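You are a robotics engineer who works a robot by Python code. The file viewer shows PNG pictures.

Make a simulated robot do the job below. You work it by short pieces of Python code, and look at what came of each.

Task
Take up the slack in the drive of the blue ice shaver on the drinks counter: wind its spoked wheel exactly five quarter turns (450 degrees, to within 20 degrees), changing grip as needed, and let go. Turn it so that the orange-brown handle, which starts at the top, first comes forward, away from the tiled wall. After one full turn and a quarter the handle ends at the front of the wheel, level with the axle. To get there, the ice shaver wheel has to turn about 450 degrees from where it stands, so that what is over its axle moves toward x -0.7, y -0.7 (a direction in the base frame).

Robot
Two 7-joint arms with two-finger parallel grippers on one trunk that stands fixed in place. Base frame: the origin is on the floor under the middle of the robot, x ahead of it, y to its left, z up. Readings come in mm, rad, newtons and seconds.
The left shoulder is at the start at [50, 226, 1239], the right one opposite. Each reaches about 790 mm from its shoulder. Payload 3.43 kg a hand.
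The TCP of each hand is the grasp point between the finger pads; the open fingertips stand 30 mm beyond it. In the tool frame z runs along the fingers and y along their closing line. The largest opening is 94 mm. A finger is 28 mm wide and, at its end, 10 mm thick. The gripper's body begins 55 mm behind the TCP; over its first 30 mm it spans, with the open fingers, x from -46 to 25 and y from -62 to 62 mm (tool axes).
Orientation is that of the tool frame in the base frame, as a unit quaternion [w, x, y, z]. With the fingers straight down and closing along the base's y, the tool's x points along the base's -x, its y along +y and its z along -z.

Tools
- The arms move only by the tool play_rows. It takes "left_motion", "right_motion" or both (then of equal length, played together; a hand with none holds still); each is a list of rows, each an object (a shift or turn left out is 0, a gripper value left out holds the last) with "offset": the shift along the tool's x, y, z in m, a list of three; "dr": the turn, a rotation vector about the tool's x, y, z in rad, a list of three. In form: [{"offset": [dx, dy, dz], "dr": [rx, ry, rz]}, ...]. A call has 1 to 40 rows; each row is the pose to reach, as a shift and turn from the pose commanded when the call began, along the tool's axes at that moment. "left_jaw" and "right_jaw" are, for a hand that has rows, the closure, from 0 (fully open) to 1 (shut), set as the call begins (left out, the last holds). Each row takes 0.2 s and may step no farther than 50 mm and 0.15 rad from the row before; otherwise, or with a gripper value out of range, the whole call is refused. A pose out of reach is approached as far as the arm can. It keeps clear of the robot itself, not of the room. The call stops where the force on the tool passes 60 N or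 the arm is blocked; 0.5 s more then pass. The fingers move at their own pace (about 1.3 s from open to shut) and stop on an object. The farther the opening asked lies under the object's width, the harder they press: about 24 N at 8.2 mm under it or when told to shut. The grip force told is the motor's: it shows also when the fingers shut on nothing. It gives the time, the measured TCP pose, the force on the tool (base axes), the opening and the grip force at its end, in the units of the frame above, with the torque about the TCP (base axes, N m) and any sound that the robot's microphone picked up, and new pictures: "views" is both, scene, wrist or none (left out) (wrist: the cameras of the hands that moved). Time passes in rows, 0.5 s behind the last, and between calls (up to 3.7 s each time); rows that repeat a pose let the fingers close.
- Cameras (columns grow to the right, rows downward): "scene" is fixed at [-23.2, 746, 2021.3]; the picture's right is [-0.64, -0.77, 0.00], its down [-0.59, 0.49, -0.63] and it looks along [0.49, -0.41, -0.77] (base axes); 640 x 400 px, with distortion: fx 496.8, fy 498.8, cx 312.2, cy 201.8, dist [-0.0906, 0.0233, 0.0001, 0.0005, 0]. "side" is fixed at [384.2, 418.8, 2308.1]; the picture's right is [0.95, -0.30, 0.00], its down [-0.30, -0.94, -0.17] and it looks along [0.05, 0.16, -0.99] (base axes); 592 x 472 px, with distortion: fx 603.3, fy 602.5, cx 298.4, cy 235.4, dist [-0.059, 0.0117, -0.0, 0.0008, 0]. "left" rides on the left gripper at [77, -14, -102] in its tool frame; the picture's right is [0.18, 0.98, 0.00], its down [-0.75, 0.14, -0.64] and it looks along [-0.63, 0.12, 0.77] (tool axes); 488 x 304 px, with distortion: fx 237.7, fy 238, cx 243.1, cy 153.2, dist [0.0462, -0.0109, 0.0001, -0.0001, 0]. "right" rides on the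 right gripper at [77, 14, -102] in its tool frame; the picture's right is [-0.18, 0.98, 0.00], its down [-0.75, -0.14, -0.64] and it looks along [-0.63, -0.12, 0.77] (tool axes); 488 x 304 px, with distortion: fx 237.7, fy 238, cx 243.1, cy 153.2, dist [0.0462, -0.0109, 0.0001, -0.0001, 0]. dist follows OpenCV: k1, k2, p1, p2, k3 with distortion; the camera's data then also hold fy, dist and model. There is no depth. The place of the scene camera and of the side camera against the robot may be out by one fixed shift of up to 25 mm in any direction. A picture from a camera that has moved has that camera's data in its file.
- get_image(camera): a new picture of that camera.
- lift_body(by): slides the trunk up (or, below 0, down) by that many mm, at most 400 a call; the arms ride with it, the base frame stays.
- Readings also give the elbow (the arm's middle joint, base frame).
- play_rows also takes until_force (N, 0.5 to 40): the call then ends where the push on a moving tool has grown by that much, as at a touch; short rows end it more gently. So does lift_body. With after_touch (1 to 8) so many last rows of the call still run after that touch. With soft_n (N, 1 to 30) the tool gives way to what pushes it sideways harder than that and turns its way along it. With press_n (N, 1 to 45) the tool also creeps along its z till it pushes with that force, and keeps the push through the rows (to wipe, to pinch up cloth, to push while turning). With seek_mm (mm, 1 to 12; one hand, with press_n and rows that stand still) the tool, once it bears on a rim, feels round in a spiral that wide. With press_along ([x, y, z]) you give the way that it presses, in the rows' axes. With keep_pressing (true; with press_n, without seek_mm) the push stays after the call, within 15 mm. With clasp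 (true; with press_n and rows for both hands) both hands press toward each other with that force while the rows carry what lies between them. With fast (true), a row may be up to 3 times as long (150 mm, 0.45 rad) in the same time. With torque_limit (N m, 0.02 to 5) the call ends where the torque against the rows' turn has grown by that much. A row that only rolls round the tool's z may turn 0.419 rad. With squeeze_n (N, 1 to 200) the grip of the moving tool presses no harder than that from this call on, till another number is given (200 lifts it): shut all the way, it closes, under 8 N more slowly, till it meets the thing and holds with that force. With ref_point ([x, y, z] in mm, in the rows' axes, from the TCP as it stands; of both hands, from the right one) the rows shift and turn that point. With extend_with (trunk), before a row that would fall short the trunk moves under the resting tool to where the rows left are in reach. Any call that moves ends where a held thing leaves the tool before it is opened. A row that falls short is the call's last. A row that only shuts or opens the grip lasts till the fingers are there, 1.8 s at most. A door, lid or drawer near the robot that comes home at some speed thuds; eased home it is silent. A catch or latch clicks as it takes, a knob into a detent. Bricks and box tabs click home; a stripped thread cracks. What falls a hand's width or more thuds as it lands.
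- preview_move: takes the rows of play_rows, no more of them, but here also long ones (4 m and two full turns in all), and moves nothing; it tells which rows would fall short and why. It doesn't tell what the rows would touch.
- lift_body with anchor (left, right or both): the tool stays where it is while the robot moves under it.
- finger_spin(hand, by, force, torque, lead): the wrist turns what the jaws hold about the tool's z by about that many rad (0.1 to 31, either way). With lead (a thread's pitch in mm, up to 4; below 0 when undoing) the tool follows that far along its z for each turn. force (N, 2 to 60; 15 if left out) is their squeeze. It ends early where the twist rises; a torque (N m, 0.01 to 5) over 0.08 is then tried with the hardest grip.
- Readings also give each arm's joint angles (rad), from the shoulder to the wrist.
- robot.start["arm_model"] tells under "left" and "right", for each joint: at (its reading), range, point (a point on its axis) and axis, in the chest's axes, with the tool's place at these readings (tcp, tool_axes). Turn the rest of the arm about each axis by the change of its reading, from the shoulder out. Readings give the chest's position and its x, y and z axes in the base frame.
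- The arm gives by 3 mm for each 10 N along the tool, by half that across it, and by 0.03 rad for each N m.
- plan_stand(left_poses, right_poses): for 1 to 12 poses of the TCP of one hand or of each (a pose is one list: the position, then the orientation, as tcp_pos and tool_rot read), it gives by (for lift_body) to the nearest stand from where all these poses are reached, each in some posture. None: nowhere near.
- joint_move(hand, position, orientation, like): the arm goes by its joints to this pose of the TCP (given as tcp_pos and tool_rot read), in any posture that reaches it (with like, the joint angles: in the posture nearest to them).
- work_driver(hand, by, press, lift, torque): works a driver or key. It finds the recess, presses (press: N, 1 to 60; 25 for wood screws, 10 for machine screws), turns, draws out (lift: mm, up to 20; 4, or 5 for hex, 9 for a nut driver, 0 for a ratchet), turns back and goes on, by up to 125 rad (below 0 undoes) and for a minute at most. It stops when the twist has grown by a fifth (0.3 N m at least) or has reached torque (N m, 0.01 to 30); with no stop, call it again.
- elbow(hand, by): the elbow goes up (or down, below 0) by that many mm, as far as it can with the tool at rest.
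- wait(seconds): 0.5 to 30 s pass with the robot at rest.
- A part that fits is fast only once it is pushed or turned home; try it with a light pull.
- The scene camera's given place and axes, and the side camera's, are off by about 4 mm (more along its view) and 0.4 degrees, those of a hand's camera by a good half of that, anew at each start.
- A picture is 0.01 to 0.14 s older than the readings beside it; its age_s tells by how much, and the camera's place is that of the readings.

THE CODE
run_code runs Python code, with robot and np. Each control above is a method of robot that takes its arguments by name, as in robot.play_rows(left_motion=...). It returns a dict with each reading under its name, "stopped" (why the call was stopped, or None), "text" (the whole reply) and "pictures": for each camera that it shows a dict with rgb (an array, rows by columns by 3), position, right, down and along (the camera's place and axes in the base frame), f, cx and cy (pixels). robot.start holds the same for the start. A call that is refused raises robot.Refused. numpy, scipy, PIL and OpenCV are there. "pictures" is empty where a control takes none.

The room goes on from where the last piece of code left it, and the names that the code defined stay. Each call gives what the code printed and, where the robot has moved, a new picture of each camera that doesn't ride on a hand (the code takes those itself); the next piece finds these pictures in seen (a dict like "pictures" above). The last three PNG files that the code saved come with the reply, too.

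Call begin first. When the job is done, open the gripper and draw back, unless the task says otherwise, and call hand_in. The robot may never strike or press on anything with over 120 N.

Request:
begin()

```text
The code runs in /workdir/runs/start0.
time_s: 0.0
left_tcp_pos: [341.7, 372.0, 1489.0]
left_tool_rot: [0.002, 0.0, 1.0, 0.001]
left_force: [-0.1, -1.0, 0.4]
left_wrist_torque: [0.03, -0.01, -0.02]
left_grip_width: 93.9
left_grip_force: 0.1
left_joint angles: [2.96, -0.003, 2.525, 0.977, 0.119, 2.011, 2.585]
left_elbow: [118.8, 234.6, 1533.4]
right_tcp_pos: [381.3, -225.7, 1292.2]
right_tool_rot: [0.001, 0.001, 1.0, 0.0]
right_force: [-0.4, -0.6, -0.6]
right_wrist_torque: [-0.01, 0.01, 0.0]
right_grip_width: 94.0
right_grip_force: 0.1
right_joint angles: [-0.405, 2.423, 0.841, 1.766, 2.368, -1.62, 0.747]
right_elbow: [158.1, -415.8, 1452.5]
trunk travel left (down, up): [-267.0, 0.0]
chest position: [1.5, 0.1, 1238.8]
chest axes: [[1.0, 0.0, 0.0], [0.0, 1.0, 0.0], [0.0, 0.0, 1.0]]
at 0 s; pictures: scene, side
```

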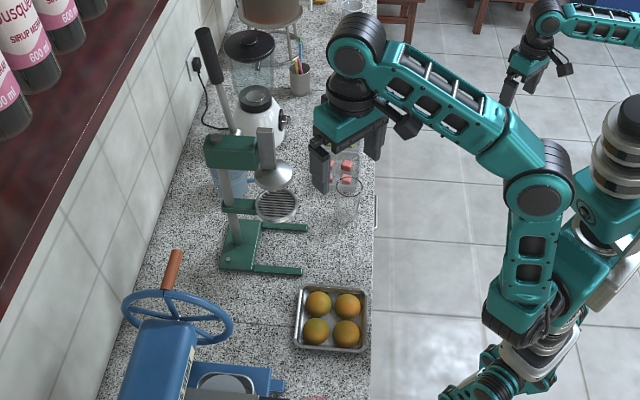

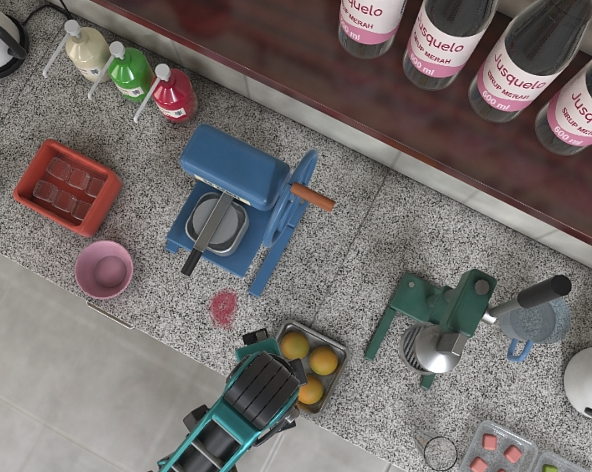

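```python
import numpy as np, cv2
from PIL import Image
print(robot.start.keys())
for k,v in robot.start.items():
    if k not in('pictures','text'): print(k,v)
for k,p in robot.start['pictures'].items():
    print(k,{a:b for a,b in p.items() if a!='rgb'})
P0=robot.start['pictures']
def crop(p,box,s,name):
    im=Image.fromarray(p['rgb']).crop(box); im=im.resize((im.width*s,im.height*s),Image.BICUBIC); im.save(name)
crop(P0['scene'],(100,230,300,400),5,'a.png')
crop(P0['side'],(150,110,370,320),5,'b.png')
l=robot.get_image(camera='left')
print(l.keys())
```

```text
dict_keys(['stopped', 'text', 'time_s', 'left_tcp_pos', 'left_tool_rot', 'left_force', 'left_wrist_torque', 'left_grip_width', 'left_grip_force', 'left_joint angles', 'left_elbow', 'right_tcp_pos', 'right_tool_rot', 'right_force', 'right_wrist_torque', 'right_grip_width', 'right_grip_force', 'right_joint angles', 'right_elbow', 'trunk travel left (down, up)', 'chest position', 'chest axes', 'pictures', 'arm_model'])
stopped None
time_s 0.0
left_tcp_pos [341.7, 372.0, 1489.0]
left_tool_rot [0.002, 0.0, 1.0, 0.001]
left_force [-0.1, -1.0, 0.4]
left_wrist_torque [0.03, -0.01, -0.02]
left_grip_width 93.9
left_grip_force 0.1
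left_joint angles [2.96, -0.003, 2.525, 0.977, 0.119, 2.011, 2.585]
left_elbow [118.8, 234.6, 1533.4]
right_tcp_pos [381.3, -225.7, 1292.2]
right_tool_rot [0.001, 0.001, 1.0, 0.0]
right_force [-0.4, -0.6, -0.6]
right_wrist_torque [-0.01, 0.01, 0.0]
right_grip_width 94.0
right_grip_force 0.1
right_joint angles [-0.405, 2.423, 0.841, 1.766, 2.368, -1.62, 0.747]
right_elbow [158.1, -415.8, 1452.5]
trunk travel left (down, up) [-267.0, 0.0]
chest position [1.5, 0.1, 1238.8]
chest axes [[1.0, 0.0, 0.0], [0.0, 1.0, 0.0], [0.0, 0.0, 1.0]]
arm_model {'left': {'at': [2.96008, -0.00262, 2.52602, 0.97791, 0.11851, 2.00992, 2.58518], 'range': [[-1.15192, 2.96706], [-0.40143, 2.56563], [-2.56563, 2.56563], [0.03491, 2.51327], [-2.86234, 2.86234], [-2.00713, 2.00713], [-3.00197, 3.00197]], 'point': [[50.0, 161.2, 0.0], [50.0, 225.6, 0.0], [66.5, 225.4, 89.6], [120.9, 236.4, 295.9], [187.1, 274.8, 354.2], [340.5, 370.2, 439.8], [340.6, 370.3, 384.8]], 'axis': [[0.0, -1.0, 0.0], [-0.9836, 0.0, 0.1806], [-0.1806, 0.0027, -0.9836], [-0.5676, 0.8164, 0.1064], [-0.7671, -0.4774, -0.4286], [-0.5283, 0.8491, -0.0004], [-0.0034, -0.0017, 1.0]], 'slides': [False, False, False, False, False, False, False], 'tcp': [341.1, 370.5, 249.8], 'tool_axes': [[-1.0, -0.0001, -0.0034], [-0.0001, 1.0, 0.0017], [0.0034, 0.0017, -1.0]]}, 'right': {'at': [-0.40561, 2.42234, 0.84073, 1.76662, 2.36771, -1.61984, 0.74735], 'range': [[-1.15192, 2.96706], [-0.40143, 2.56563], [-2.56563, 2.56563], [0.03491, 2.51327], [-2.86234, 2.86234], [-2.00713, 2.00713], [-3.00197, 3.00197]], 'point': [[50.0, -161.2, 0.0], [50.0, -225.6, 0.0], [77.1, -285.7, 63.0], [156.3, -414.6, 213.8], [234.2, -361.5, 232.8], [380.9, -226.0, 242.7], [380.9, -225.9, 187.7]], 'axis': [[0.0, -1.0, 0.0], [-0.9189, 0.0, 0.3945], [0.2968, -0.6589,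 0.6912], [-0.5114, 0.5017, 0.6977], [0.7333, 0.6781, 0.0499], [0.6789, -0.7342, 0.0003], [0.0009, 0.0003, -1.0]], 'slides': [False, False, False, False, False, False, False], 'tcp': [381.0, -225.9, 52.7], 'tool_axes': [[-1.0, 0.0011, -0.0009], [0.0011, 1.0, 0.0003], [0.0009, 0.0003, -1.0]]}}
scene {'position': array([ -23.2,  746. , 2021.3]), 'right': array([-0.6399, -0.7685,  0.    ]), 'down': array([-0.5938,  0.4944, -0.6348]), 'along': array([ 0.4879, -0.4062, -0.7726]), 'f': 496.8, 'cx': 312.2, 'cy': 201.8, 'fy': 498.8, 'dist': array([-0.0906,  0.0233,  0.0001,  0.0005,  0.    ]), 'model': 'radial', 'age_s': 0.031}
right {'position': array([ 304.7, -212.4, 1393.3]), 'right': array([1.840e-01, 9.829e-01, 2.000e-04]), 'down': array([ 0.7533, -0.1411,  0.6424]), 'along': array([ 0.6315, -0.1181, -0.7664]), 'f': 237.7, 'cx': 243.1, 'cy': 153.2, 'fy': 238.0, 'dist': array([ 0.0462, -0.0109,  0.0001, -0.0001,  0.    ]), 'model': 'radial', 'age_s': 0.022}
left {'position': array([ 263.9,  356.1, 1591.1]), 'right': array([-1.845e-01,  9.828e-01,  3.000e-04]), 'down': array([0.7511, 0.1409, 0.6451]), 'along': array([ 0.6339,  0.1192, -0.7642]), 'f': 237.7, 'cx': 243.1, 'cy': 153.2, 'fy': 238.0, 'dist': array([ 0.0462, -0.0109,  0.0001, -0.0001,  0.    ]), 'model': 'radial', 'age_s': 0.017}
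side {'position': array([ 384.2,  418.8, 2308.1]), 'right': array([ 0.9524, -0.3047,  0.    ]), 'down': array([-0.3002, -0.9383, -0.1716]), 'along': array([ 0.0523,  0.1634, -0.9852]), 'f': 603.3, 'cx': 298.4, 'cy': 235.4, 'fy': 602.5, 'dist': array([-0.059 ,  0.0117, -0.    ,  0.0008,  0.    ]), 'model': 'radial', 'age_s': 0.042}
dict_keys(['stopped', 'text', 'taken', 'pictures'])
at 0 s; pictures: a.png, b.png
```

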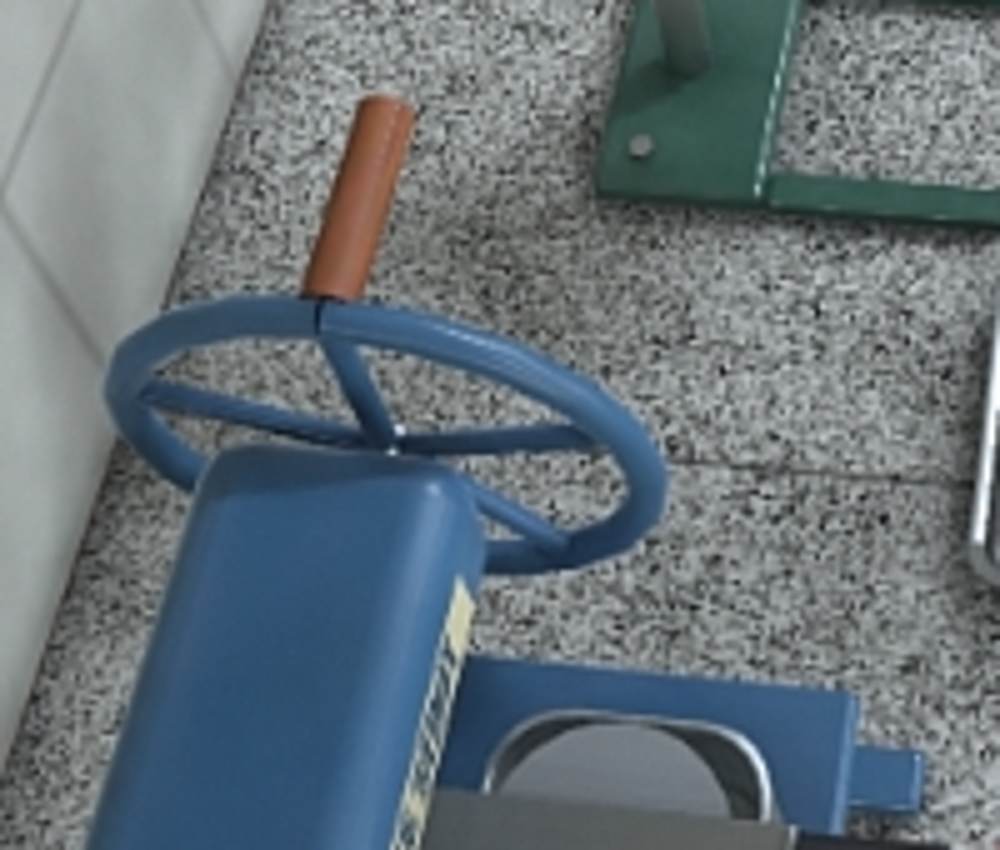

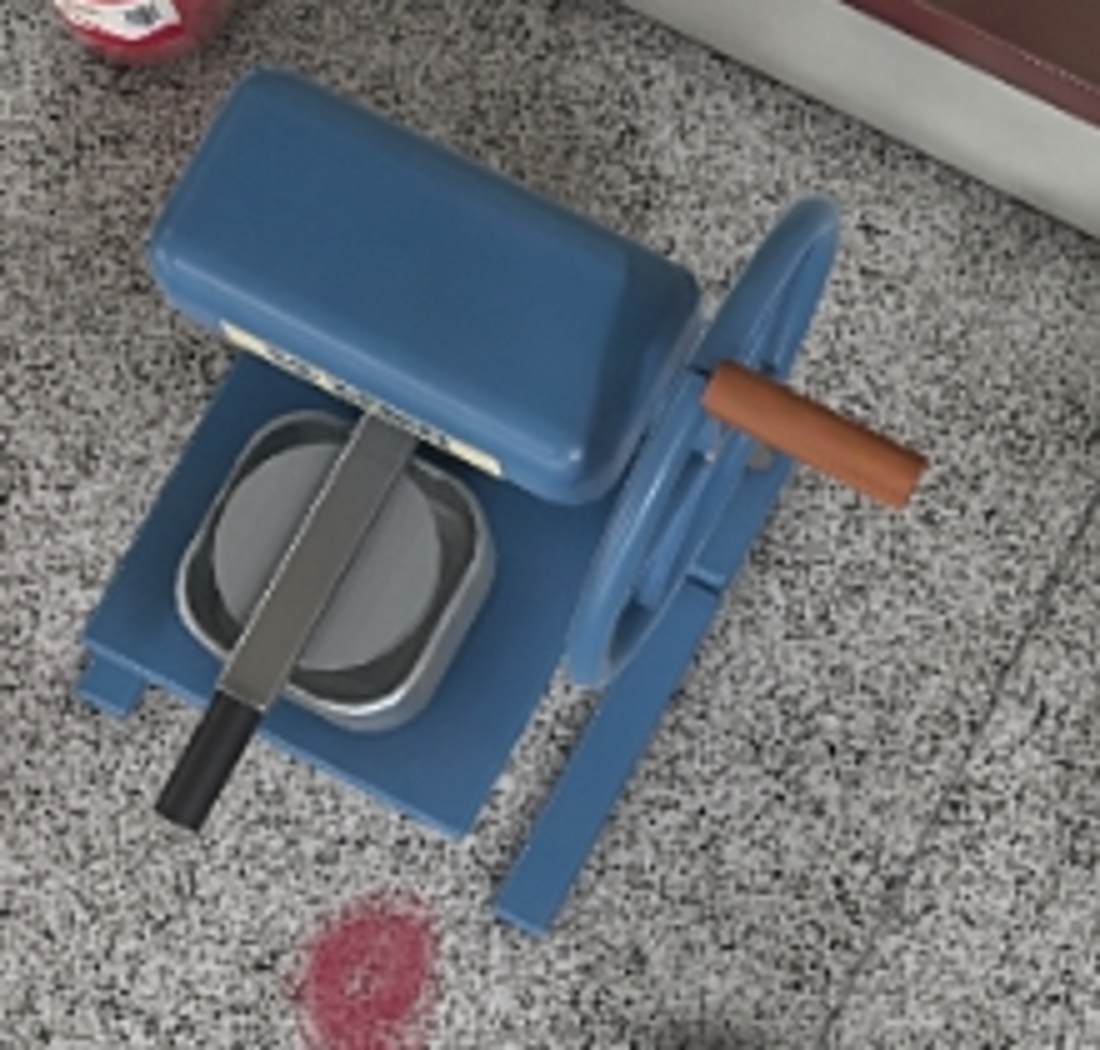

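```python
def K(p): return np.array([[p['f'],0,p['cx']],[0,p['fy'],p['cy']],[0,0,1.]])
def Rm(p): return np.array([p['right'],p['down'],p['along']],float)
def ray(p,u,v):
    n=cv2.undistortPoints(np.array([[[u,v]]],float),K(p),np.array(p['dist'],float))[0,0]
    d=Rm(p).T@np.array([n[0],n[1],1]); return np.array(p['position'],float),d/np.linalg.norm(d)
def proj(p,X):
    X=np.atleast_2d(np.array(X,float)); c=(X-p['position'])@Rm(p).T
    return cv2.projectPoints(c,np.zeros(3),np.zeros(3),K(p),np.array(p['dist'],float))[0][:,0]
def tri(*obs):
    A=np.zeros((3,3));b=np.zeros(3);rs=[]
    for p,u,v in obs:
        o,d=ray(p,u,v);M=np.eye(3)-np.outer(d,d);A+=M;b+=M@o;rs.append((o,M))
    X=np.linalg.solve(A,b);return X.round(1),[round(np.linalg.norm(M@(X-o)),1) for o,M in rs]
def atz(p,u,v,z):
    o,d=ray(p,u,v);return (o+d*(z-o[2])/d[2]).round(1)
sc,sd=P0['scene'],P0['side']
A=lambda x,y:(sc,100+x/5-.5,230+y/5-.5)
B=lambda x,y:(sd,150+x/5-.5,110+y/5-.5)
print('tip',tri(A(387,108),B(912,482)))
print('root',tri(A(333,292),B(716,386)))
print('hub',tri(A(398,438),B(712,440)))
print('plate corner',tri(A(853,694),B(464,838)))
print('foot',tri(A(920,752),B(542,935)))
print('orange',tri((sc,319,303),(sd,323,361)),tri((sc,347,333),(sd,294,346)))
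Image.fromarray(P0['left']['rgb']).resize((976,608),Image.BICUBIC).save('a.png')
Image.fromarray(P0['right']['rgb']).resize((976,608),Image.BICUBIC).save('b.png')
```

```text
tip (array([ 508.8,  618.8, 1286.9]), [np.float64(1.4), np.float64(1.4)])
root (array([ 454.3,  671.5, 1288.9]), [np.float64(1.6), np.float64(1.6)])
hub (array([ 452.1,  674.8, 1188.1]), [np.float64(4.0), np.float64(4.0)])
plate corner (array([ 312. ,  577.1, 1057. ]), [np.float64(0.9), np.float64(0.9)])
foot (array([324.6, 542.5, 901.7]), [np.float64(0.7), np.float64(0.7)])
orange (array([422.3, 355.3, 902.6]), [np.float64(1.8), np.float64(1.8)]) (array([342.1, 383.3, 911.2]), [np.float64(38.5), np.float64(38.5)])
at 0 s; pictures: a.png, b.png
```

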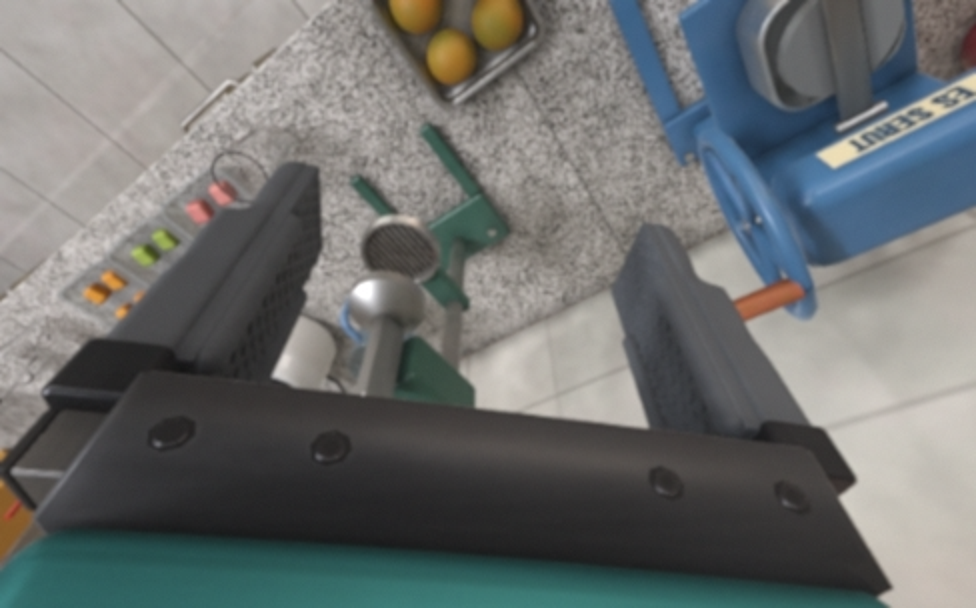

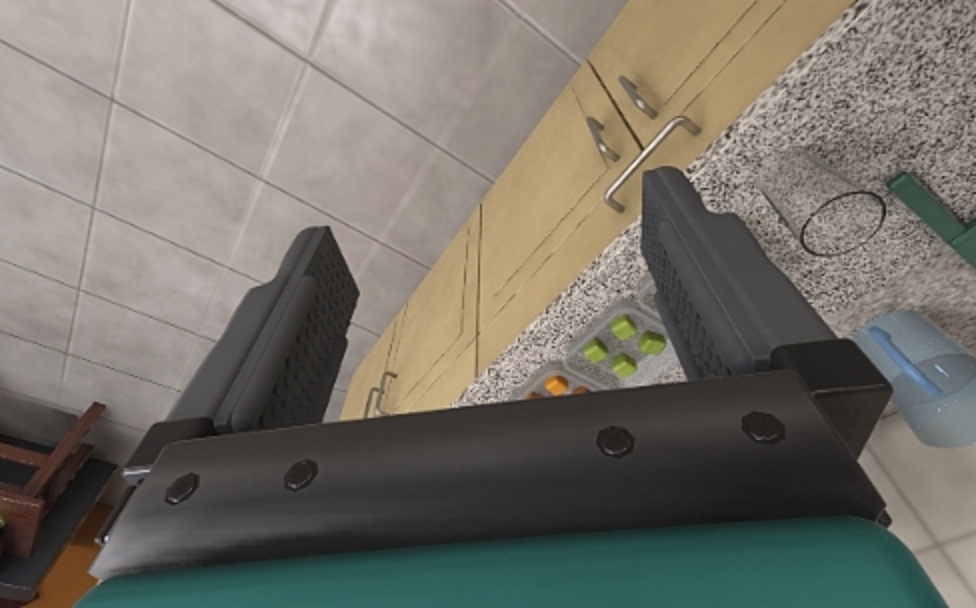

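```python
crop(P0['scene'],(150,10,350,290),4,'a.png')
crop(P0['side'],(350,220,592,420),4,'b.png')
crop(P0['left'],(300,20,488,190),5,'c.png')
```

```text
at 0 s; pictures: a.png, b.png, c.png
```

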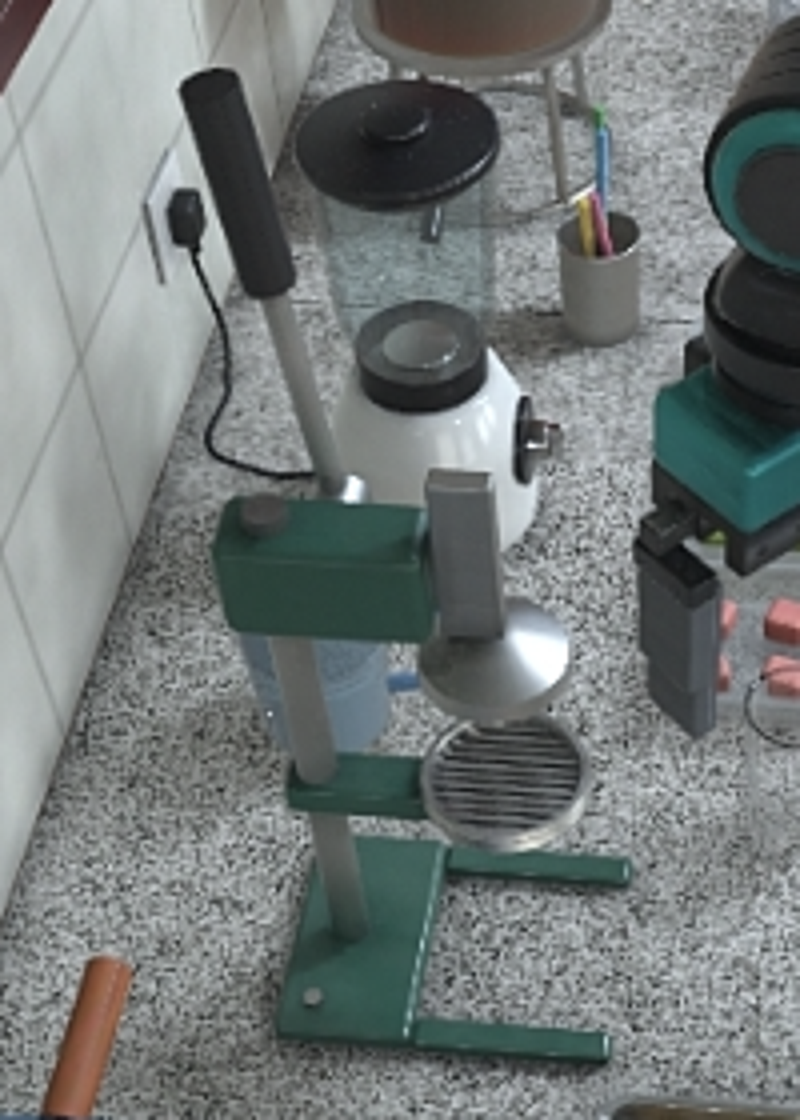

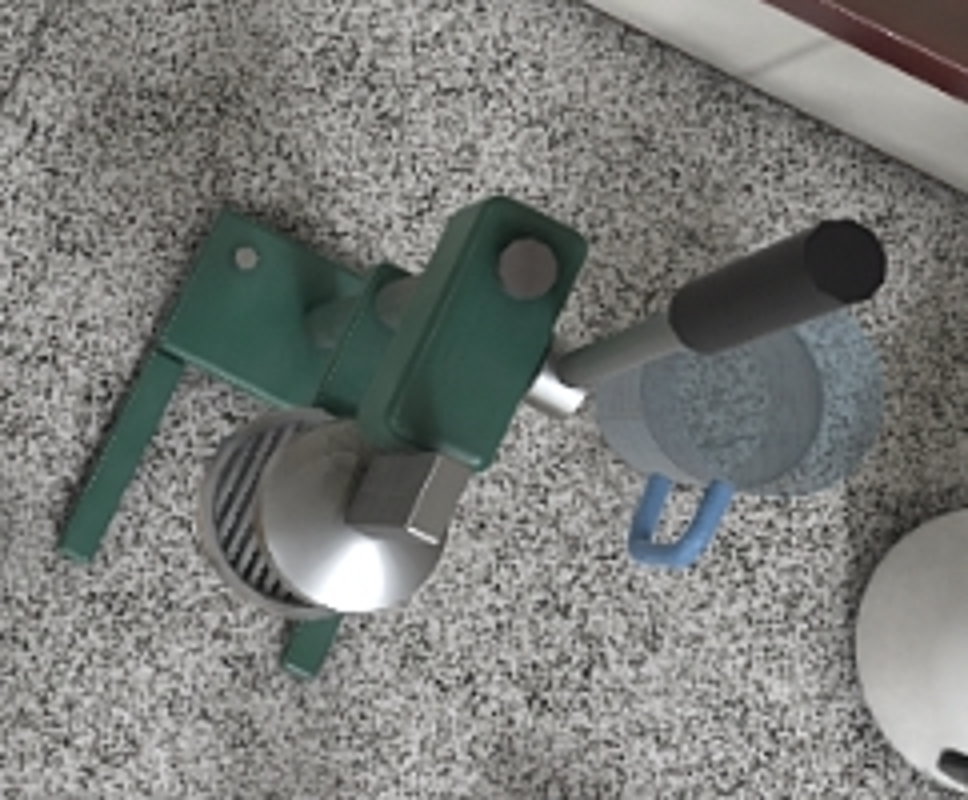

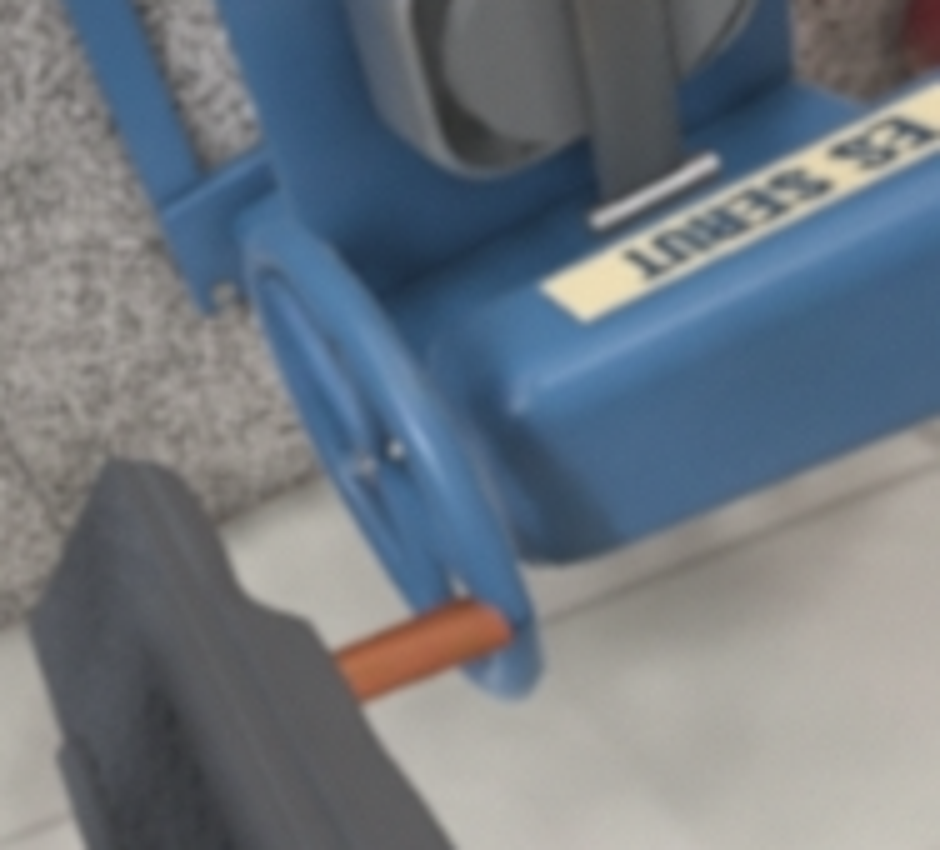

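```python
A2=lambda x,y:(sc,150+x/4-.5,10+y/4-.5)
B2=lambda x,y:(sd,350+x/4-.5,220+y/4-.5)
H=np.array([450,675,1188.]); ax=np.array([.72,-.694,0]);ax/=np.linalg.norm(ax); fw=np.array([ax[1],-ax[0],0]); up=np.array([0,0,1.])
def loc(X): X=np.array(X,float)-H; return np.array([X@ax,X@fw,X[2]+H[2]]).round(0)
for n,a,b in [('lever top',(209,84),(845,260)),('knob',(264,511),(527,268)),('ram top',(460,480),(440,497)),('bolt',(312,997),(245,257)),('foot1',(607,1040),(80,560)),('foot2',(630,865),(298,675)),('cone',(495,660),(352,515))]:
    X,e=tri(A2(*a),B2(*b));print(n,X,e,loc(X))
for u,v in [(95,400),(150,243),(183,145),(235,10)]: print('wall sc',loc(atz(sc,u,v,885)))
for u,v in [(270,110),(380,158),(497,220),(592,268)]: print('wall sd',loc(atz(sd,u,v,885)))
for u,v in [(372,400),(375,200),(377,20)]: print('edge sc',loc(atz(sc,u,v,885)))
# shelf edge: planes from both cams
def plane(p,a,b):
    o,d1=ray(p,*a);_,d2=ray(p,*b);n=np.cross(d1,d2);return n/np.linalg.norm(n),o
n1,o1=plane(sc,(0,318),(167,0)); 
for u,v in [(100,20),(300,112),(560,230)]:
    o,d=ray(sd,u,v);t=(o1-o)@n1/(d@n1);print('shelf',loc(o+t*d))
print('shoulder',loc([50,226,1239]))
Image.fromarray(sc['rgb']).resize((1280,800),Image.BICUBIC).save('a.png')
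Image.fromarray(sd['rgb']).resize((1184,944),Image.BICUBIC).save('b.png')
```

```text
lever top [ 733.8  381.1 1524.5] [np.float64(0.3), np.float64(0.3)] [ 408.   15. 1524.]
knob [ 705.4  408.8 1293.5] [np.float64(0.6), np.float64(0.6)] [ 369.   14. 1294.]
ram top [ 629.2  332.7 1324. ] [np.float64(1.1), np.float64(1.1)] [ 367.  122. 1324.]
bolt [670.9 461.3 914.1] [np.float64(1.0), np.float64(1.0)] [307.   1. 914.]
foot1 [525.5 327.  903. ] [np.float64(0.3), np.float64(0.3)] [296. 198. 903.]
foot2 [621.7 228.5 910.6] [np.float64(0.4), np.float64(0.4)] [433. 202. 911.]
cone [ 621.7  325.8 1188.4] [np.float64(1.1), np.float64(1.1)] [ 366.  132. 1188.]
wall sc [ -77. -243.  885.]
wall sc [ 360. -233.  885.]
wall sc [ 751. -233.  885.]
wall sc [1609. -211.  885.]
wall sd [-183. -246.  885.]
wall sd [ 115. -254.  885.]
wall sd [ 435. -238.  885.]
wall sd [ 689. -232.  885.]
edge sc [-24. 386. 885.]
edge sc [562. 395. 885.]
edge sc [1569.  414.  885.]
shelf [-258.   -8. 1636.]
shelf [  14.  -11. 1627.]
shelf [ 355.  -25. 1603.]
shoulder [  24.  601. 1239.]
at 0 s; pictures: a.png, b.png
```

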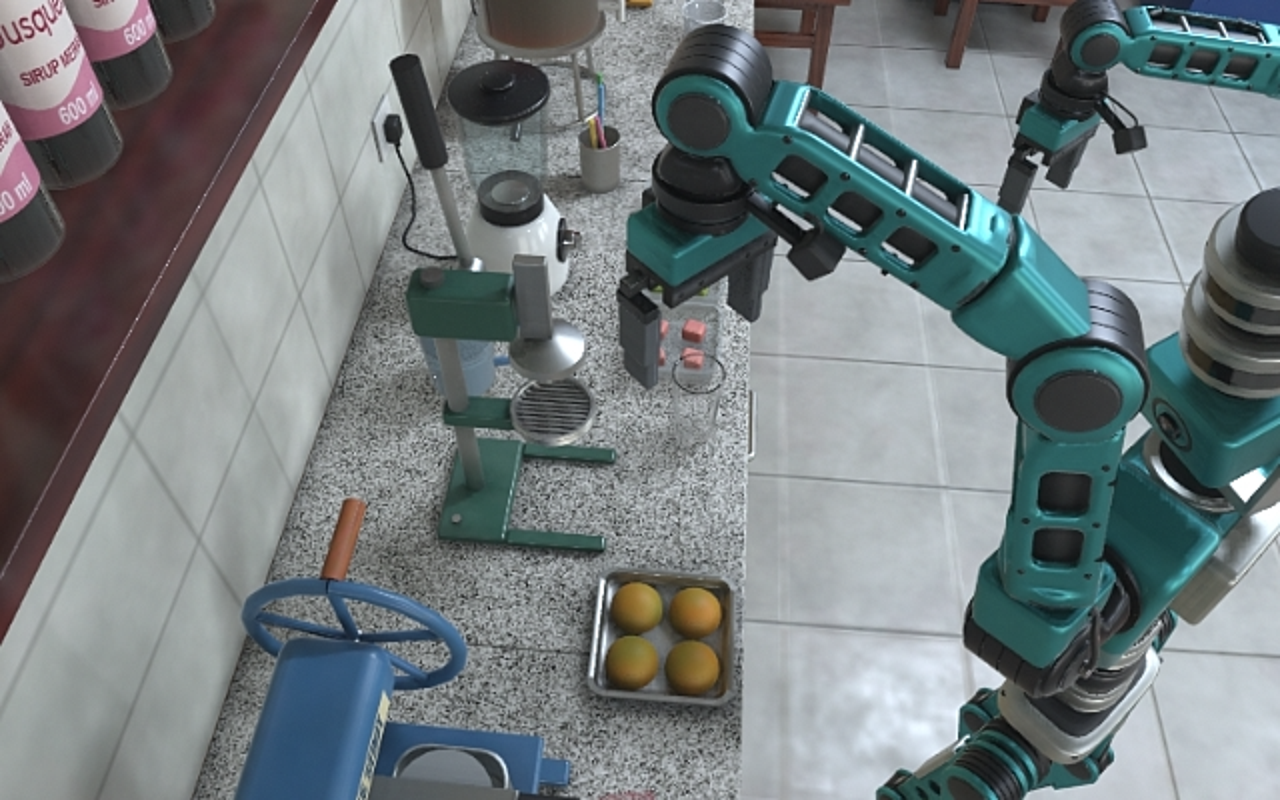

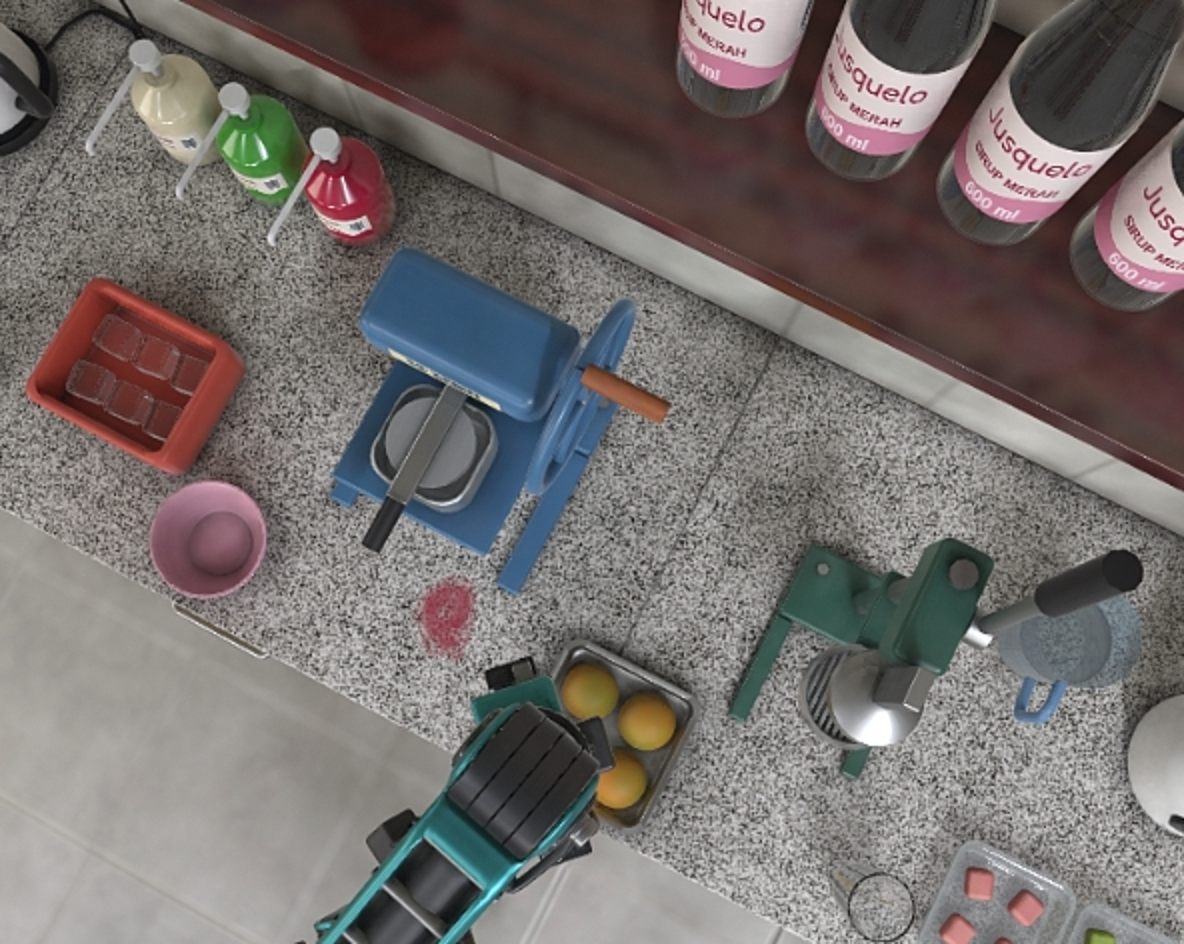

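```python
from scipy.spatial.transform import Rotation as Ro
from scipy.optimize import least_squares
M=robot.start['arm_model']['left']; chest=np.array(robot.start['chest position'])
rng_=np.array(M['range'])
def fk(q,ch=None):
    ch=chest if ch is None else ch
    R=np.eye(3);t=np.zeros(3);pts=[]
    for i in range(7):
        p=np.array(M['point'][i]);w=np.array(M['axis'][i]);w=w/np.linalg.norm(w)
        pts.append(R@p+t+ch)
        Ri=Ro.from_rotvec(w*(q[i]-M['at'][i])).as_matrix()
        t=R@(p-Ri@p)+t;R=R@Ri
    return R@np.array(M['tcp'])+t+ch,R@np.array(M['tool_axes']).T,np.array(pts)
def q2R(q): return Ro.from_quat([q[1],q[2],q[3],q[0]]).as_matrix()
def R2q(R):
    x=Ro.from_matrix(R).as_quat();return [float(x[3]),float(x[0]),float(x[1]),float(x[2])]
mid=rng_.mean(1);half=(rng_[:,1]-rng_[:,0])/2
def ik(p,R,q0,w=0.3):
    def f(q):
        a,b,_=fk(q);return np.r_[a-p,200*Ro.from_matrix(b@R.T).as_rotvec(),w*(q-q0),0.5*((q-mid)/half)**4]
    s=least_squares(f,np.clip(q0,rng_[:,0]+.01,rng_[:,1]-.01),bounds=(rng_[:,0],rng_[:,1]),max_nfev=60);return s.x,np.linalg.norm(s.fun[:6])
def W(a,f,z): return H+a*ax+f*fw+(z-H[2])*up
def toolR(el,th=30):
    e=np.radians(el);t=np.radians(th);r=np.cos(e)*fw+np.sin(e)*up
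    z=-(np.cos(t)*r+np.sin(t)*ax);x=np.cos(t)*ax-np.sin(t)*r
    return np.array([x,np.cross(z,x),z]).T
RAD=100
def hp(ang,a=50): 
    t=np.radians(ang);return H+a*ax+RAD*(np.cos(t)*up+np.sin(t)*fw)
rs=np.random.RandomState(0)
np.set_printoptions(suppress=True,linewidth=160,precision=2)
for i in range(14):
    q,e=ik(hp(0),toolR(25),rs.uniform(rng_[:,0],rng_[:,1]),w=.05)
    if e<1: print(q,loc(fk(q)[2][3]),loc(fk(q)[2][5]))
q,e=ik(hp(0),toolR(25),np.array(robot.start['left_joint angles']));print('near',q,e,loc(fk(q)[2][3]))
```

```text
[ 1.43 -0.03  0.96  1.41  1.71  0.94 -1.68] [ 238.  385. 1207.] [ 145.  149. 1358.]
[ 1.38  1.15 -0.89  1.41  0.16 -1.73  2.46] [ -64.  309. 1224.] [ 145.  149. 1358.]
[ 2.29 -0.03  2.17  1.41  2.57 -0.35  2.76] [ 190.  431. 1430.] [ 145.  149. 1358.]
[ 1.16  0.27  0.51  1.41 -1.02 -1.32  1.62] [ 160.  346. 1139.] [ 145.  149. 1357.]
[ 1.38  0.01  0.89  1.41 -1.36 -1.    1.48] [ 228.  378. 1192.] [ 145.  149. 1357.]
[ 1.18  0.23  0.56  1.41 -1.06 -1.28  1.59] [ 171.  350. 1144.] [ 145.  149. 1357.]
[-0.5   2.22  0.3   1.41 -2.19  1.37 -0.13] [ -64.  354. 1394.] [ 145.  149. 1357.]
[ 1.82  1.22 -1.52  1.41 -2.74  1.68 -0.51] [ -81.  317. 1271.] [ 145.  149. 1357.]
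[ 1.32  0.06  0.8   1.41  1.86  1.08 -1.64] [ 216.  371. 1177.] [ 145.  149. 1358.]
near [ 2.34  0.01  2.26  1.41  2.34 -0.39  2.92] 0.0025544247694084684 [ 175.  430. 1442.]
at 0 s; pictures: none, as the robot has not moved
```

```python
for name,q0 in [('A',[1.38,0.1,0.89,1.41,-1.36,-1.,1.48]),('B',[2.0,0.0,1.8,1.41,-0.9,.5,.2])]:
    print(name)
    for el in (50,25,0,-15):
        q=np.array(q0)
        for ang in (0,90,180,270):
            q,e=ik(hp(ang),toolR(el),np.array(q0),w=1.);P=fk(q)[2]
            print(el,ang,q,round(e,1),loc(P[3]),loc(P[5]))
qs=np.array(robot.start['left_joint angles'])
pv=W(110,230,1400);Rv=toolR(35)
for q0 in ([1.5,0.1,1.0,1.8,-1.36,-1.,1.48],[2.34,0.01,2.26,1.41,2.34,-0.39,2.92],[2.34,0.01,2.26,1.41,-.8,0.39,-.2]):
    q,e=ik(pv,Rv,np.array(q0));print(q,e)
    for s in np.linspace(0,1,6):
        p,R,P=fk(qs+s*(q-qs));print('  ',loc(p),loc(P[5]),loc(P[3]))
```

```text
A
50 0 [ 1.59  0.15  0.88  1.05 -1.53 -1.38  1.41] 0.0 [ 197.  349. 1256.] [ 145.  106. 1414.]
50 90 [ 1.26 -0.18  0.95  1.73 -1.43 -1.32  1.18] 0.0 [ 261.  426. 1156.] [ 145.  206. 1314.]
50 180 [ 1.18  0.04  1.07  1.24 -1.37 -1.12  1.51] 0.0 [ 208.  382. 1132.] [ 145.  106. 1214.]
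50 270 [ 1.66  0.55  0.85  0.14 -1.57 -1.17  1.98] 8.8 [  84.  304. 1275.] [ 141.   17. 1311.]
25 0 [ 1.36  0.02  0.86  1.41 -1.34 -1.02  1.48] 0.0 [ 225.  377. 1188.] [ 145.  149. 1357.]
25 90 [ 0.98 -0.24  0.85  1.94 -1.17 -1.04  1.38] 0.0 [ 249.  464. 1084.] [ 145.  249. 1257.]
25 180 [ 0.97 -0.07  1.03  1.45 -1.25 -0.75  1.73] 0.0 [ 212.  424. 1075.] [ 145.  149. 1157.]
25 270 [ 1.3   0.3   0.87  0.82 -1.43 -0.85  1.97] 0.0 [ 155.  332. 1175.] [ 145.   49. 1257.]
0 0 [ 1.13 -0.01  0.84  1.55 -1.24 -0.65  1.77] 0.0 [ 219.  397. 1122.] [ 145.  165. 1288.]
0 90 [ 0.73 -0.25  0.82  1.99 -1.13 -0.64  1.79] 0.0 [ 219.  500. 1026.] [ 145.  265. 1188.]
0 180 [ 0.69 -0.    0.84  1.44 -1.5  -0.53  2.47] 0.0 [ 160.  449. 1012.] [ 145.  165. 1088.]
0 270 [ 1.04  0.31  0.71  0.94 -1.54 -0.61  2.54] 0.0 [ 135.  348. 1108.] [ 145.   65. 1188.]
-15 0 [ 0.99  0.04  0.78  1.54 -1.42 -0.48  2.21] 0.0 [ 194.  400. 1083.] [ 145.  159. 1245.]
-15 90 [ 0.59 -0.2   0.77  1.93 -1.43 -0.46  2.35] 0.0 [187. 510. 997.] [ 145.  259. 1145.]
-15 180 [ 0.47  0.22  0.52  1.37 -1.57 -0.73  3.  ] 9.0 [ 78. 442. 984.] [ 143.  163. 1055.]
-15 270 [ 0.89  0.45  0.42  0.92 -1.57 -0.69  3.  ] 9.1 [  88.  347. 1083.] [ 142.   66. 1154.]
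B
50 0 [ 2.42  0.25  2.48  1.04 -0.51  0.91 -0.94] 0.0 [ 112.  397. 1448.] [ 145.  106. 1414.]
50 90 [ 2.52  0.03  2.48  1.73 -0.77  0.54 -0.46] 0.0 [ 146.  452. 1476.] [ 145.  206. 1314.]
50 180 [ 2.1   0.27  2.53  1.24 -0.68  0.54 -0.5 ] 0.0 [ 147.  355. 1372.] [ 145.  106. 1214.]
50 270 [ 1.75  0.54  2.04  0.14  0.31  1.1  -1.11] 8.9 [  84.  304. 1276.] [ 142.   17. 1311.]
25 0 [ 2.35  0.02  2.27  1.41 -0.83  0.4  -0.21] 0.0 [ 173.  430. 1443.] [ 145.  149. 1357.]
25 90 [ 2.02 -0.39  2.    1.94 -0.82 -0.02  0.26] 0.0 [ 283.  490. 1356.] [ 145.  249. 1257.]
25 180 [ 1.73 -0.09  2.05  1.45 -0.79  0.11  0.37] 0.0 [ 249.  398. 1277.] [ 145.  149. 1157.]
25 270 [ 1.94  0.32  2.33  0.82 -0.66  0.5  -0.29] 0.0 [ 144.  335. 1329.] [ 145.   49. 1257.]
0 0 [ 2.02 -0.16  1.98  1.55 -1.7   0.31  1.24] 0.1 [ 246.  431. 1363.] [ 145.  165. 1288.]
0 90 [ 2.14 -0.2   2.39  1.99 -2.03  0.78  1.62] 0.0 [ 246.  454. 1390.] [ 145.  265. 1188.]
0 180 [ 1.17 -0.2   1.53  1.44 -0.48  0.12  0.86] 0.0 [ 254.  436. 1123.] [ 145.  165. 1088.]
0 270 [ 1.59  0.14  1.82  0.94 -0.76  0.33  0.62] 0.0 [ 198.  350. 1240.] [ 145.   65. 1188.]
-15 0 [ 1.84 -0.18  1.89  1.54 -1.73  0.48  1.58] 0.0 [ 260.  422. 1313.] [ 145.  159. 1245.]
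-15 90 [ 1.85 -0.32  2.2   1.93 -1.86  0.83  1.88] 0.0 [ 287.  460. 1307.] [ 145.  259. 1145.]
-15 180 [ 1.06 -0.16  1.49  1.32 -0.64  0.39  1.25] 0.0 [ 234.  436. 1091.] [ 145.  159. 1045.]
-15 270 [ 1.42  0.17  1.67  0.84 -0.8   0.5   0.98] 0.0 [ 187.  347. 1192.] [ 145.   59. 1145.]
[ 1.44 -0.22  0.33  1.85 -1.61 -1.73  1.09] 0.001292384654500981
   [ 134.  294. 1489.] [ 134.  295. 1679.] [  69.  543. 1535.]
   [ -11.  138. 1446.] [ 110.  208. 1574.] [ 131.  493. 1503.]
   [ -89.   87. 1530.] [  68.  193. 1518.] [ 186.  455. 1452.]
   [ -30.   71. 1569.] [  62.  226. 1512.] [ 232.  431. 1385.]
   [  44.  110. 1504.] [ 115.  286. 1518.] [ 265.  424. 1305.]
   [ 110.  230. 1400.] [ 205.  365. 1494.] [ 281.  437. 1219.]
[ 2.97 -0.4   2.57  1.78  2.61 -0.9   2.48] 16.057756909958588
   [ 134.  294. 1489.] [ 134.  295. 1679.] [  69.  543. 1535.]
   [ 259.  244. 1495.] [ 161.  300. 1648.] [  85.  561. 1535.]
   [ 327.  200. 1550.] [ 183.  307. 1613.] [ 102.  579. 1533.]
   [ 294.  153. 1580.] [ 199.  318. 1576.] [ 117.  597. 1529.]
   [ 194.  141. 1524.] [ 209.  330. 1537.] [ 133.  615. 1523.]
   [ 112.  217. 1400.] [ 212.  346. 1498.] [ 148.  633. 1516.]
[ 2.97 -0.4   2.57  1.78 -0.54  0.9  -0.66] 15.967957042516263
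   [ 134.  294. 1489.] [ 134.  295. 1679.] [  69.  543. 1535.]
   [ 132.  271. 1462.] [ 161.  300. 1648.] [  85.  561. 1535.]
   [ 125.  252. 1441.] [ 183.  307. 1613.] [ 102.  579. 1533.]
   [ 117.  236. 1425.] [ 199.  318. 1576.] [ 117.  597. 1529.]
   [ 112.  225. 1413.] [ 209.  330. 1537.] [ 133.  615. 1523.]
   [ 112.  217. 1400.] [ 212.  346. 1498.] [ 148.  633. 1516.]
at 0 s; pictures: none, as the robot has not moved
```

```python
last=robot.start
def cur(): return np.array(last['left_tcp_pos'],float),q2R(last['left_tool_rot'])
def rows_for(poses,base=None):
    p0,R0=cur() if base is None else base
    return [{'offset':(R0.T@(p-p0)/1000).tolist(),'dr':Ro.from_matrix(R0.T@R).as_rotvec().tolist()} for p,R in poses]
def interp(p,R,step=20,rstep=.08,base=None):
    p0,R0=cur() if base is None else base
    rv=Ro.from_matrix(R0.T@R).as_rotvec()
    n=int(max(1,np.ceil(np.linalg.norm(p-p0)/step),np.ceil(np.linalg.norm(rv)/rstep)))
    return [(p0+(p-p0)*s,R0@Ro.from_rotvec(rv*s).as_matrix()) for s in np.arange(1,n+1)/n]
def show(r):
    print('stop',r['stopped'],'t',r['time_s'],'tcp',r['left_tcp_pos'],loc(r['left_tcp_pos']),'F',r['left_force'],'T',r['left_wrist_torque'],'w',r['left_grip_width'],r['left_grip_force'],'q',r['left_joint angles'],'elb',loc(r['left_elbow']),'chest',r.get('chest position'))
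def play(poses,base=None,**k):
    global last
    r=robot.play_rows(left_motion=rows_for(poses,base),**k);last=r;show(r);return r
pv=W(110,200,1370);Rv=toolR(30)
ps=interp(pv,Rv);print(len(ps))
print(robot.preview_move(left_motion=rows_for(ps))['text'])
```

```text
35
left hand would fall short: row 11, 12, 13, 14, 15, 16, 17, 18, 19, 20, 21, 22, 23, 24, 25, 26, 27, 28, 29, 30, 31, 32, 33, 34, 35 (row 11: the arm would meet the robot's body; short by 6.0 mm and 0.105 rad; another posture of the arm reaches the last pose; with extend_with the robot looks for a place from which the rows are in reach)
at 0 s; pictures: scene, side
```

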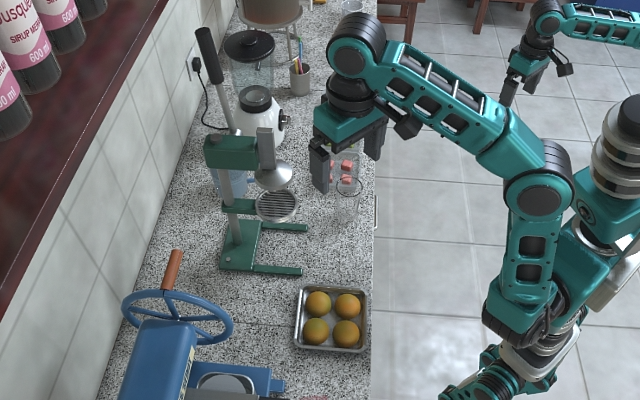

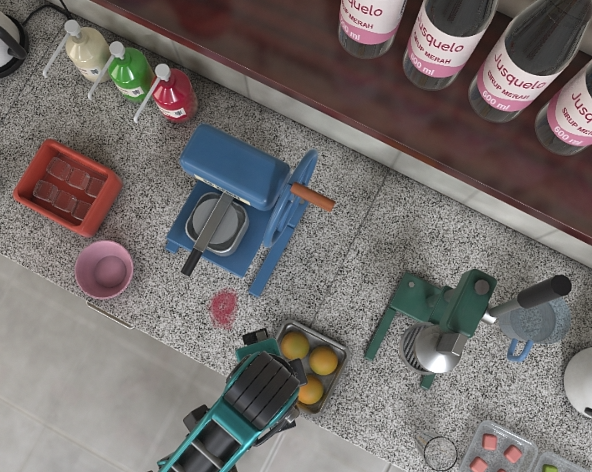

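```python
qA,e=ik(pv,Rv,np.array([1.4,0.0,0.9,1.8,-1.3,-1.2,1.4]),w=1.);print(qA,e)
def boxd(p,lo,hi): return np.linalg.norm(np.maximum(0,np.maximum(np.array(lo)-p,p-np.array(hi))))
boxes={'shelf':([-900,-260,1580],[900,0,1950]),'juicer':([312,-25,880],[430,185,1335]),'lever':([390,-5,1290],[425,70,1535]),'wheel':([-12,-115,1075],[85,115,1303]),'shaver':([-230,-70,880],[-10,270,1265]),'wall':([-900,-400,0],[900,-235,3000]),'counter':([-900,-260,0],[900,400,965])}
def locf(X): X=np.array(X,float)-H; return np.array([X@ax,X@fw,X[2]+H[2]])
def spheres(q,ch=None):
    p,R,P=fk(q,ch);S=[(p+R@np.array(o),r) for o,r in [((0,50,20),18),((0,-50,20),18),((-10,0,-80),68),((0,0,-135),50),((80,-14,-102),30)]]
    S+=[(P[5],58),(P[3],65)]+[(P[3]+(P[5]-P[3])*s,55) for s in (.25,.5,.75)]
    return S
def clear(q,skip=()):
    S=spheres(q);d={n:round(min(boxd(locf(c),*b)-r for c,r in S)) for n,b in boxes.items() if n not in skip}
    d['head']=round(min(np.linalg.norm(c[:2]-[0,0])-r-110 for c,r in S));return d
wps=[qs,np.array([2.35,-0.05,1.9,1.55,-0.4,1.1,2.1]),np.array([1.75,-0.1,1.25,1.85,-0.9,-0.1,1.7]),qA]
for a,b in zip(wps[:-1],wps[1:]):
    for s in np.linspace(0,1,5):
        q=a+s*(b-a);p,R,P=fk(q);print(loc(p),loc(P[5]),loc(P[3]),clear(q))
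    print()
```

```text
[ 1.36 -0.29  0.45  1.9  -1.57 -1.52  1.2 ] 0.0037802820808349132
[ 134.  294. 1489.] [ 134.  295. 1679.] [  69.  543. 1535.] {'shelf': 219, 'juicer': 226, 'lever': 264, 'wheel': 201, 'shaver': 213, 'wall': 454, 'counter': 486, 'head': 91}
[  90.  230. 1418.] [ 137.  234. 1602.] [ 100.  515. 1521.] {'shelf': 172, 'juicer': 187, 'lever': 246, 'wheel': 115, 'shaver': 137, 'wall': 391, 'counter': 405, 'head': 112}
[  24.  194. 1363.] [ 122.  195. 1526.] [ 129.  488. 1502.] {'shelf': 144, 'juicer': 190, 'lever': 238, 'wheel': 59, 'shaver': 65, 'wall': 354, 'counter': 344, 'head': 135}
[ -48.  182. 1333.] [  93.  177. 1460.] [ 157.  465. 1477.] {'shelf': 156, 'juicer': 194, 'lever': 258, 'wheel': 29, 'shaver': 12, 'wall': 340, 'counter': 312, 'head': 159}
[-114.  187. 1328.] [  58.  179. 1409.] [ 181.  444. 1448.] {'shelf': 190, 'juicer': 191, 'lever': 291, 'wheel': 18, 'shaver': 13, 'wall': 346, 'counter': 313, 'head': 181}

[-114.  187. 1328.] [  58.  179. 1409.] [ 181.  444. 1448.] {'shelf': 190, 'juicer': 191, 'lever': 291, 'wheel': 18, 'shaver': 13, 'wall': 346, 'counter': 313, 'head': 181}
[-151.  168. 1358.] [  36.  186. 1389.] [ 203.  427. 1415.] {'shelf': 209, 'juicer': 183, 'lever': 304, 'wheel': 33, 'shaver': 29, 'wall': 337, 'counter': 329, 'head': 201}
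[-163.  150. 1391.] [  20.  200. 1380.] [ 221.  415. 1379.] {'shelf': 187, 'juicer': 175, 'lever': 304, 'wheel': 50, 'shaver': 43, 'wall': 314, 'counter': 343, 'head': 216}
[-154.  135. 1414.] [  14.  217. 1379.] [ 236.  406. 1340.] {'shelf': 170, 'juicer': 163, 'lever': 301, 'wheel': 58, 'shaver': 57, 'wall': 298, 'counter': 310, 'head': 228}
[-130.  125. 1422.] [  19.  236. 1383.] [ 248.  401. 1299.] {'shelf': 171, 'juicer': 158, 'lever': 296, 'wheel': 58, 'shaver': 63, 'wall': 292, 'counter': 269, 'head': 235}

[-130.  125. 1422.] [  19.  236. 1383.] [ 248.  401. 1299.] {'shelf': 171, 'juicer': 158, 'lever': 296, 'wheel': 58, 'shaver': 63, 'wall': 292, 'counter': 269, 'head': 235}
[ -64.  108. 1439.] [  55.  254. 1413.] [ 261.  411. 1273.] {'shelf': 135, 'juicer': 158, 'lever': 295, 'wheel': 65, 'shaver': 89, 'wall': 286, 'counter': 243, 'head': 229}
[   1.  116. 1430.] [ 101.  277. 1436.] [ 273.  423. 1246.] {'shelf': 129, 'juicer': 153, 'lever': 260, 'wheel': 60, 'shaver': 99, 'wall': 309, 'counter': 217, 'head': 221}
[  60.  147. 1404.] [ 152.  307. 1449.] [ 282.  438. 1220.] {'shelf': 160, 'juicer': 142, 'lever': 214, 'wheel': 36, 'shaver': 90, 'wall': 337, 'counter': 193, 'head': 210}
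[ 110.  200. 1370.] [ 205.  343. 1452.] [ 289.  456. 1194.] {'shelf': 219, 'juicer': 89, 'lever': 200, 'wheel': 79, 'shaver': 104, 'wall': 377, 'counter': 170, 'head': 197}
at 0 s; pictures: none, as the robot has not moved
```

```python
def clr(q):
    S=spheres(q);C=np.array([locf(c) for c,r in S]);Rr=np.array([r for c,r in S]);out=[]
    for n,(lo,hi) in boxes.items():
        out.append((np.linalg.norm(np.maximum(0,np.maximum(np.array(lo)-C,C-np.array(hi))),axis=1)-Rr).min())
    out.append(min(np.linalg.norm(c[:2])-r-110 for c,r in S)+20)
    return np.array(out)
pv=W(110,200,1400)
qA,e=ik(pv,Rv,np.array([1.5,0.0,0.9,1.8,-1.3,-1.2,1.4]),w=1.);print(qA,e)
def cost(x):
    w=[qs,x[:7],x[7:],qA];r=[]
    for a,b in zip(w[:-1],w[1:]):
        for s in (.25,.5,.75,1): r+=list(np.maximum(0,140-clr(a+s*(b-a))))
        r+=list(12*(b-a))
    return np.array(r)
x0=np.r_[qs+(qA-qs)/3,qs+2*(qA-qs)/3]
lo=np.tile(rng_[:,0]+.15,2);hi=np.tile(rng_[:,1]-.15,2)
s=least_squares(cost,np.clip(x0,lo+.01,hi-.01),bounds=(lo,hi),max_nfev=25)
wps=[qs,s.x[:7],s.x[7:],qA];print(np.array(wps))
for a,b in zip(wps[:-1],wps[1:]):
    for s in np.linspace(0,1,5):
        q=a+s*(b-a);p,R,P=fk(q);print(loc(p),loc(P[5]),loc(P[3]),clr(q).round())
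    print()
```

```text
[ 1.45 -0.29  0.46  1.82 -1.61 -1.52  1.19] 0.003687218027316007
[[ 2.96 -0.    2.52  0.98  0.12  2.01  2.58]
 [ 2.6   0.17  1.36  1.15 -0.64  1.03  2.09]
 [ 2.19 -0.08  0.73  1.57 -1.16 -0.2   1.63]
 [ 1.45 -0.29  0.46  1.82 -1.61 -1.52  1.19]]
[ 134.  294. 1489.] [ 134.  295. 1679.] [  69.  543. 1535.] [219. 226. 264. 201. 213. 454. 486. 111.]
[  19.  220. 1464.] [  70.  245. 1645.] [  72.  515. 1527.] [158. 263. 308. 156. 159. 390. 447. 137.]
[-112.  201. 1468.] [   2.  222. 1618.] [  75.  490. 1518.] [139. 343. 367. 158. 139. 368. 439. 161.]
[-226.  229. 1510.] [ -60.  225. 1603.] [  78.  467. 1507.] [153. 340. 415. 231. 177. 385. 477. 183.]
[-294.  284. 1583.] [-109.  248. 1603.] [  81.  446. 1495.] [190. 318. 421. 277. 235. 425. 467. 203.]

[-294.  284. 1583.] [-109.  248. 1603.] [  81.  446. 1495.] [190. 318. 421. 277. 235. 425. 467. 203.]
[-276.  290. 1649.] [ -92.  272. 1608.] [ 114.  442. 1483.] [208. 292. 398. 285. 235. 443. 455. 203.]
[-237.  291. 1701.] [ -68.  300. 1616.] [ 146.  440. 1468.] [222. 267. 378. 294. 238. 457. 439. 204.]
[-187.  290. 1731.] [ -36.  333. 1623.] [ 176.  439. 1449.] [220. 245. 362. 300. 244. 455. 420. 205.]
[-134.  292. 1736.] [   1.  368. 1626.] [ 205.  441. 1426.] [221. 227. 350. 304. 253. 456. 398. 207.]

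[-134.  292. 1736.] [   1.  368. 1626.] [ 205.  441. 1426.] [221. 227. 350. 304. 253. 456. 398. 207.]
[ -54.  228. 1686.] [  60.  355. 1601.] [ 237.  433. 1380.] [163. 198. 329. 287. 246. 398. 351. 221.]
[  14.  188. 1604.] [ 114.  346. 1568.] [ 263.  433. 1329.] [140. 187. 290. 243. 241. 374. 300. 229.]
[  69.  179. 1504.] [ 163.  342. 1528.] [ 281.  439. 1276.] [140. 179. 224. 140. 182. 373. 248. 229.]
[ 110.  200. 1400.] [ 205.  343. 1482.] [ 291.  452. 1222.] [198. 109. 200.  88. 120. 377. 198. 221.]
at 0 s; pictures: none, as the robot has not moved
```

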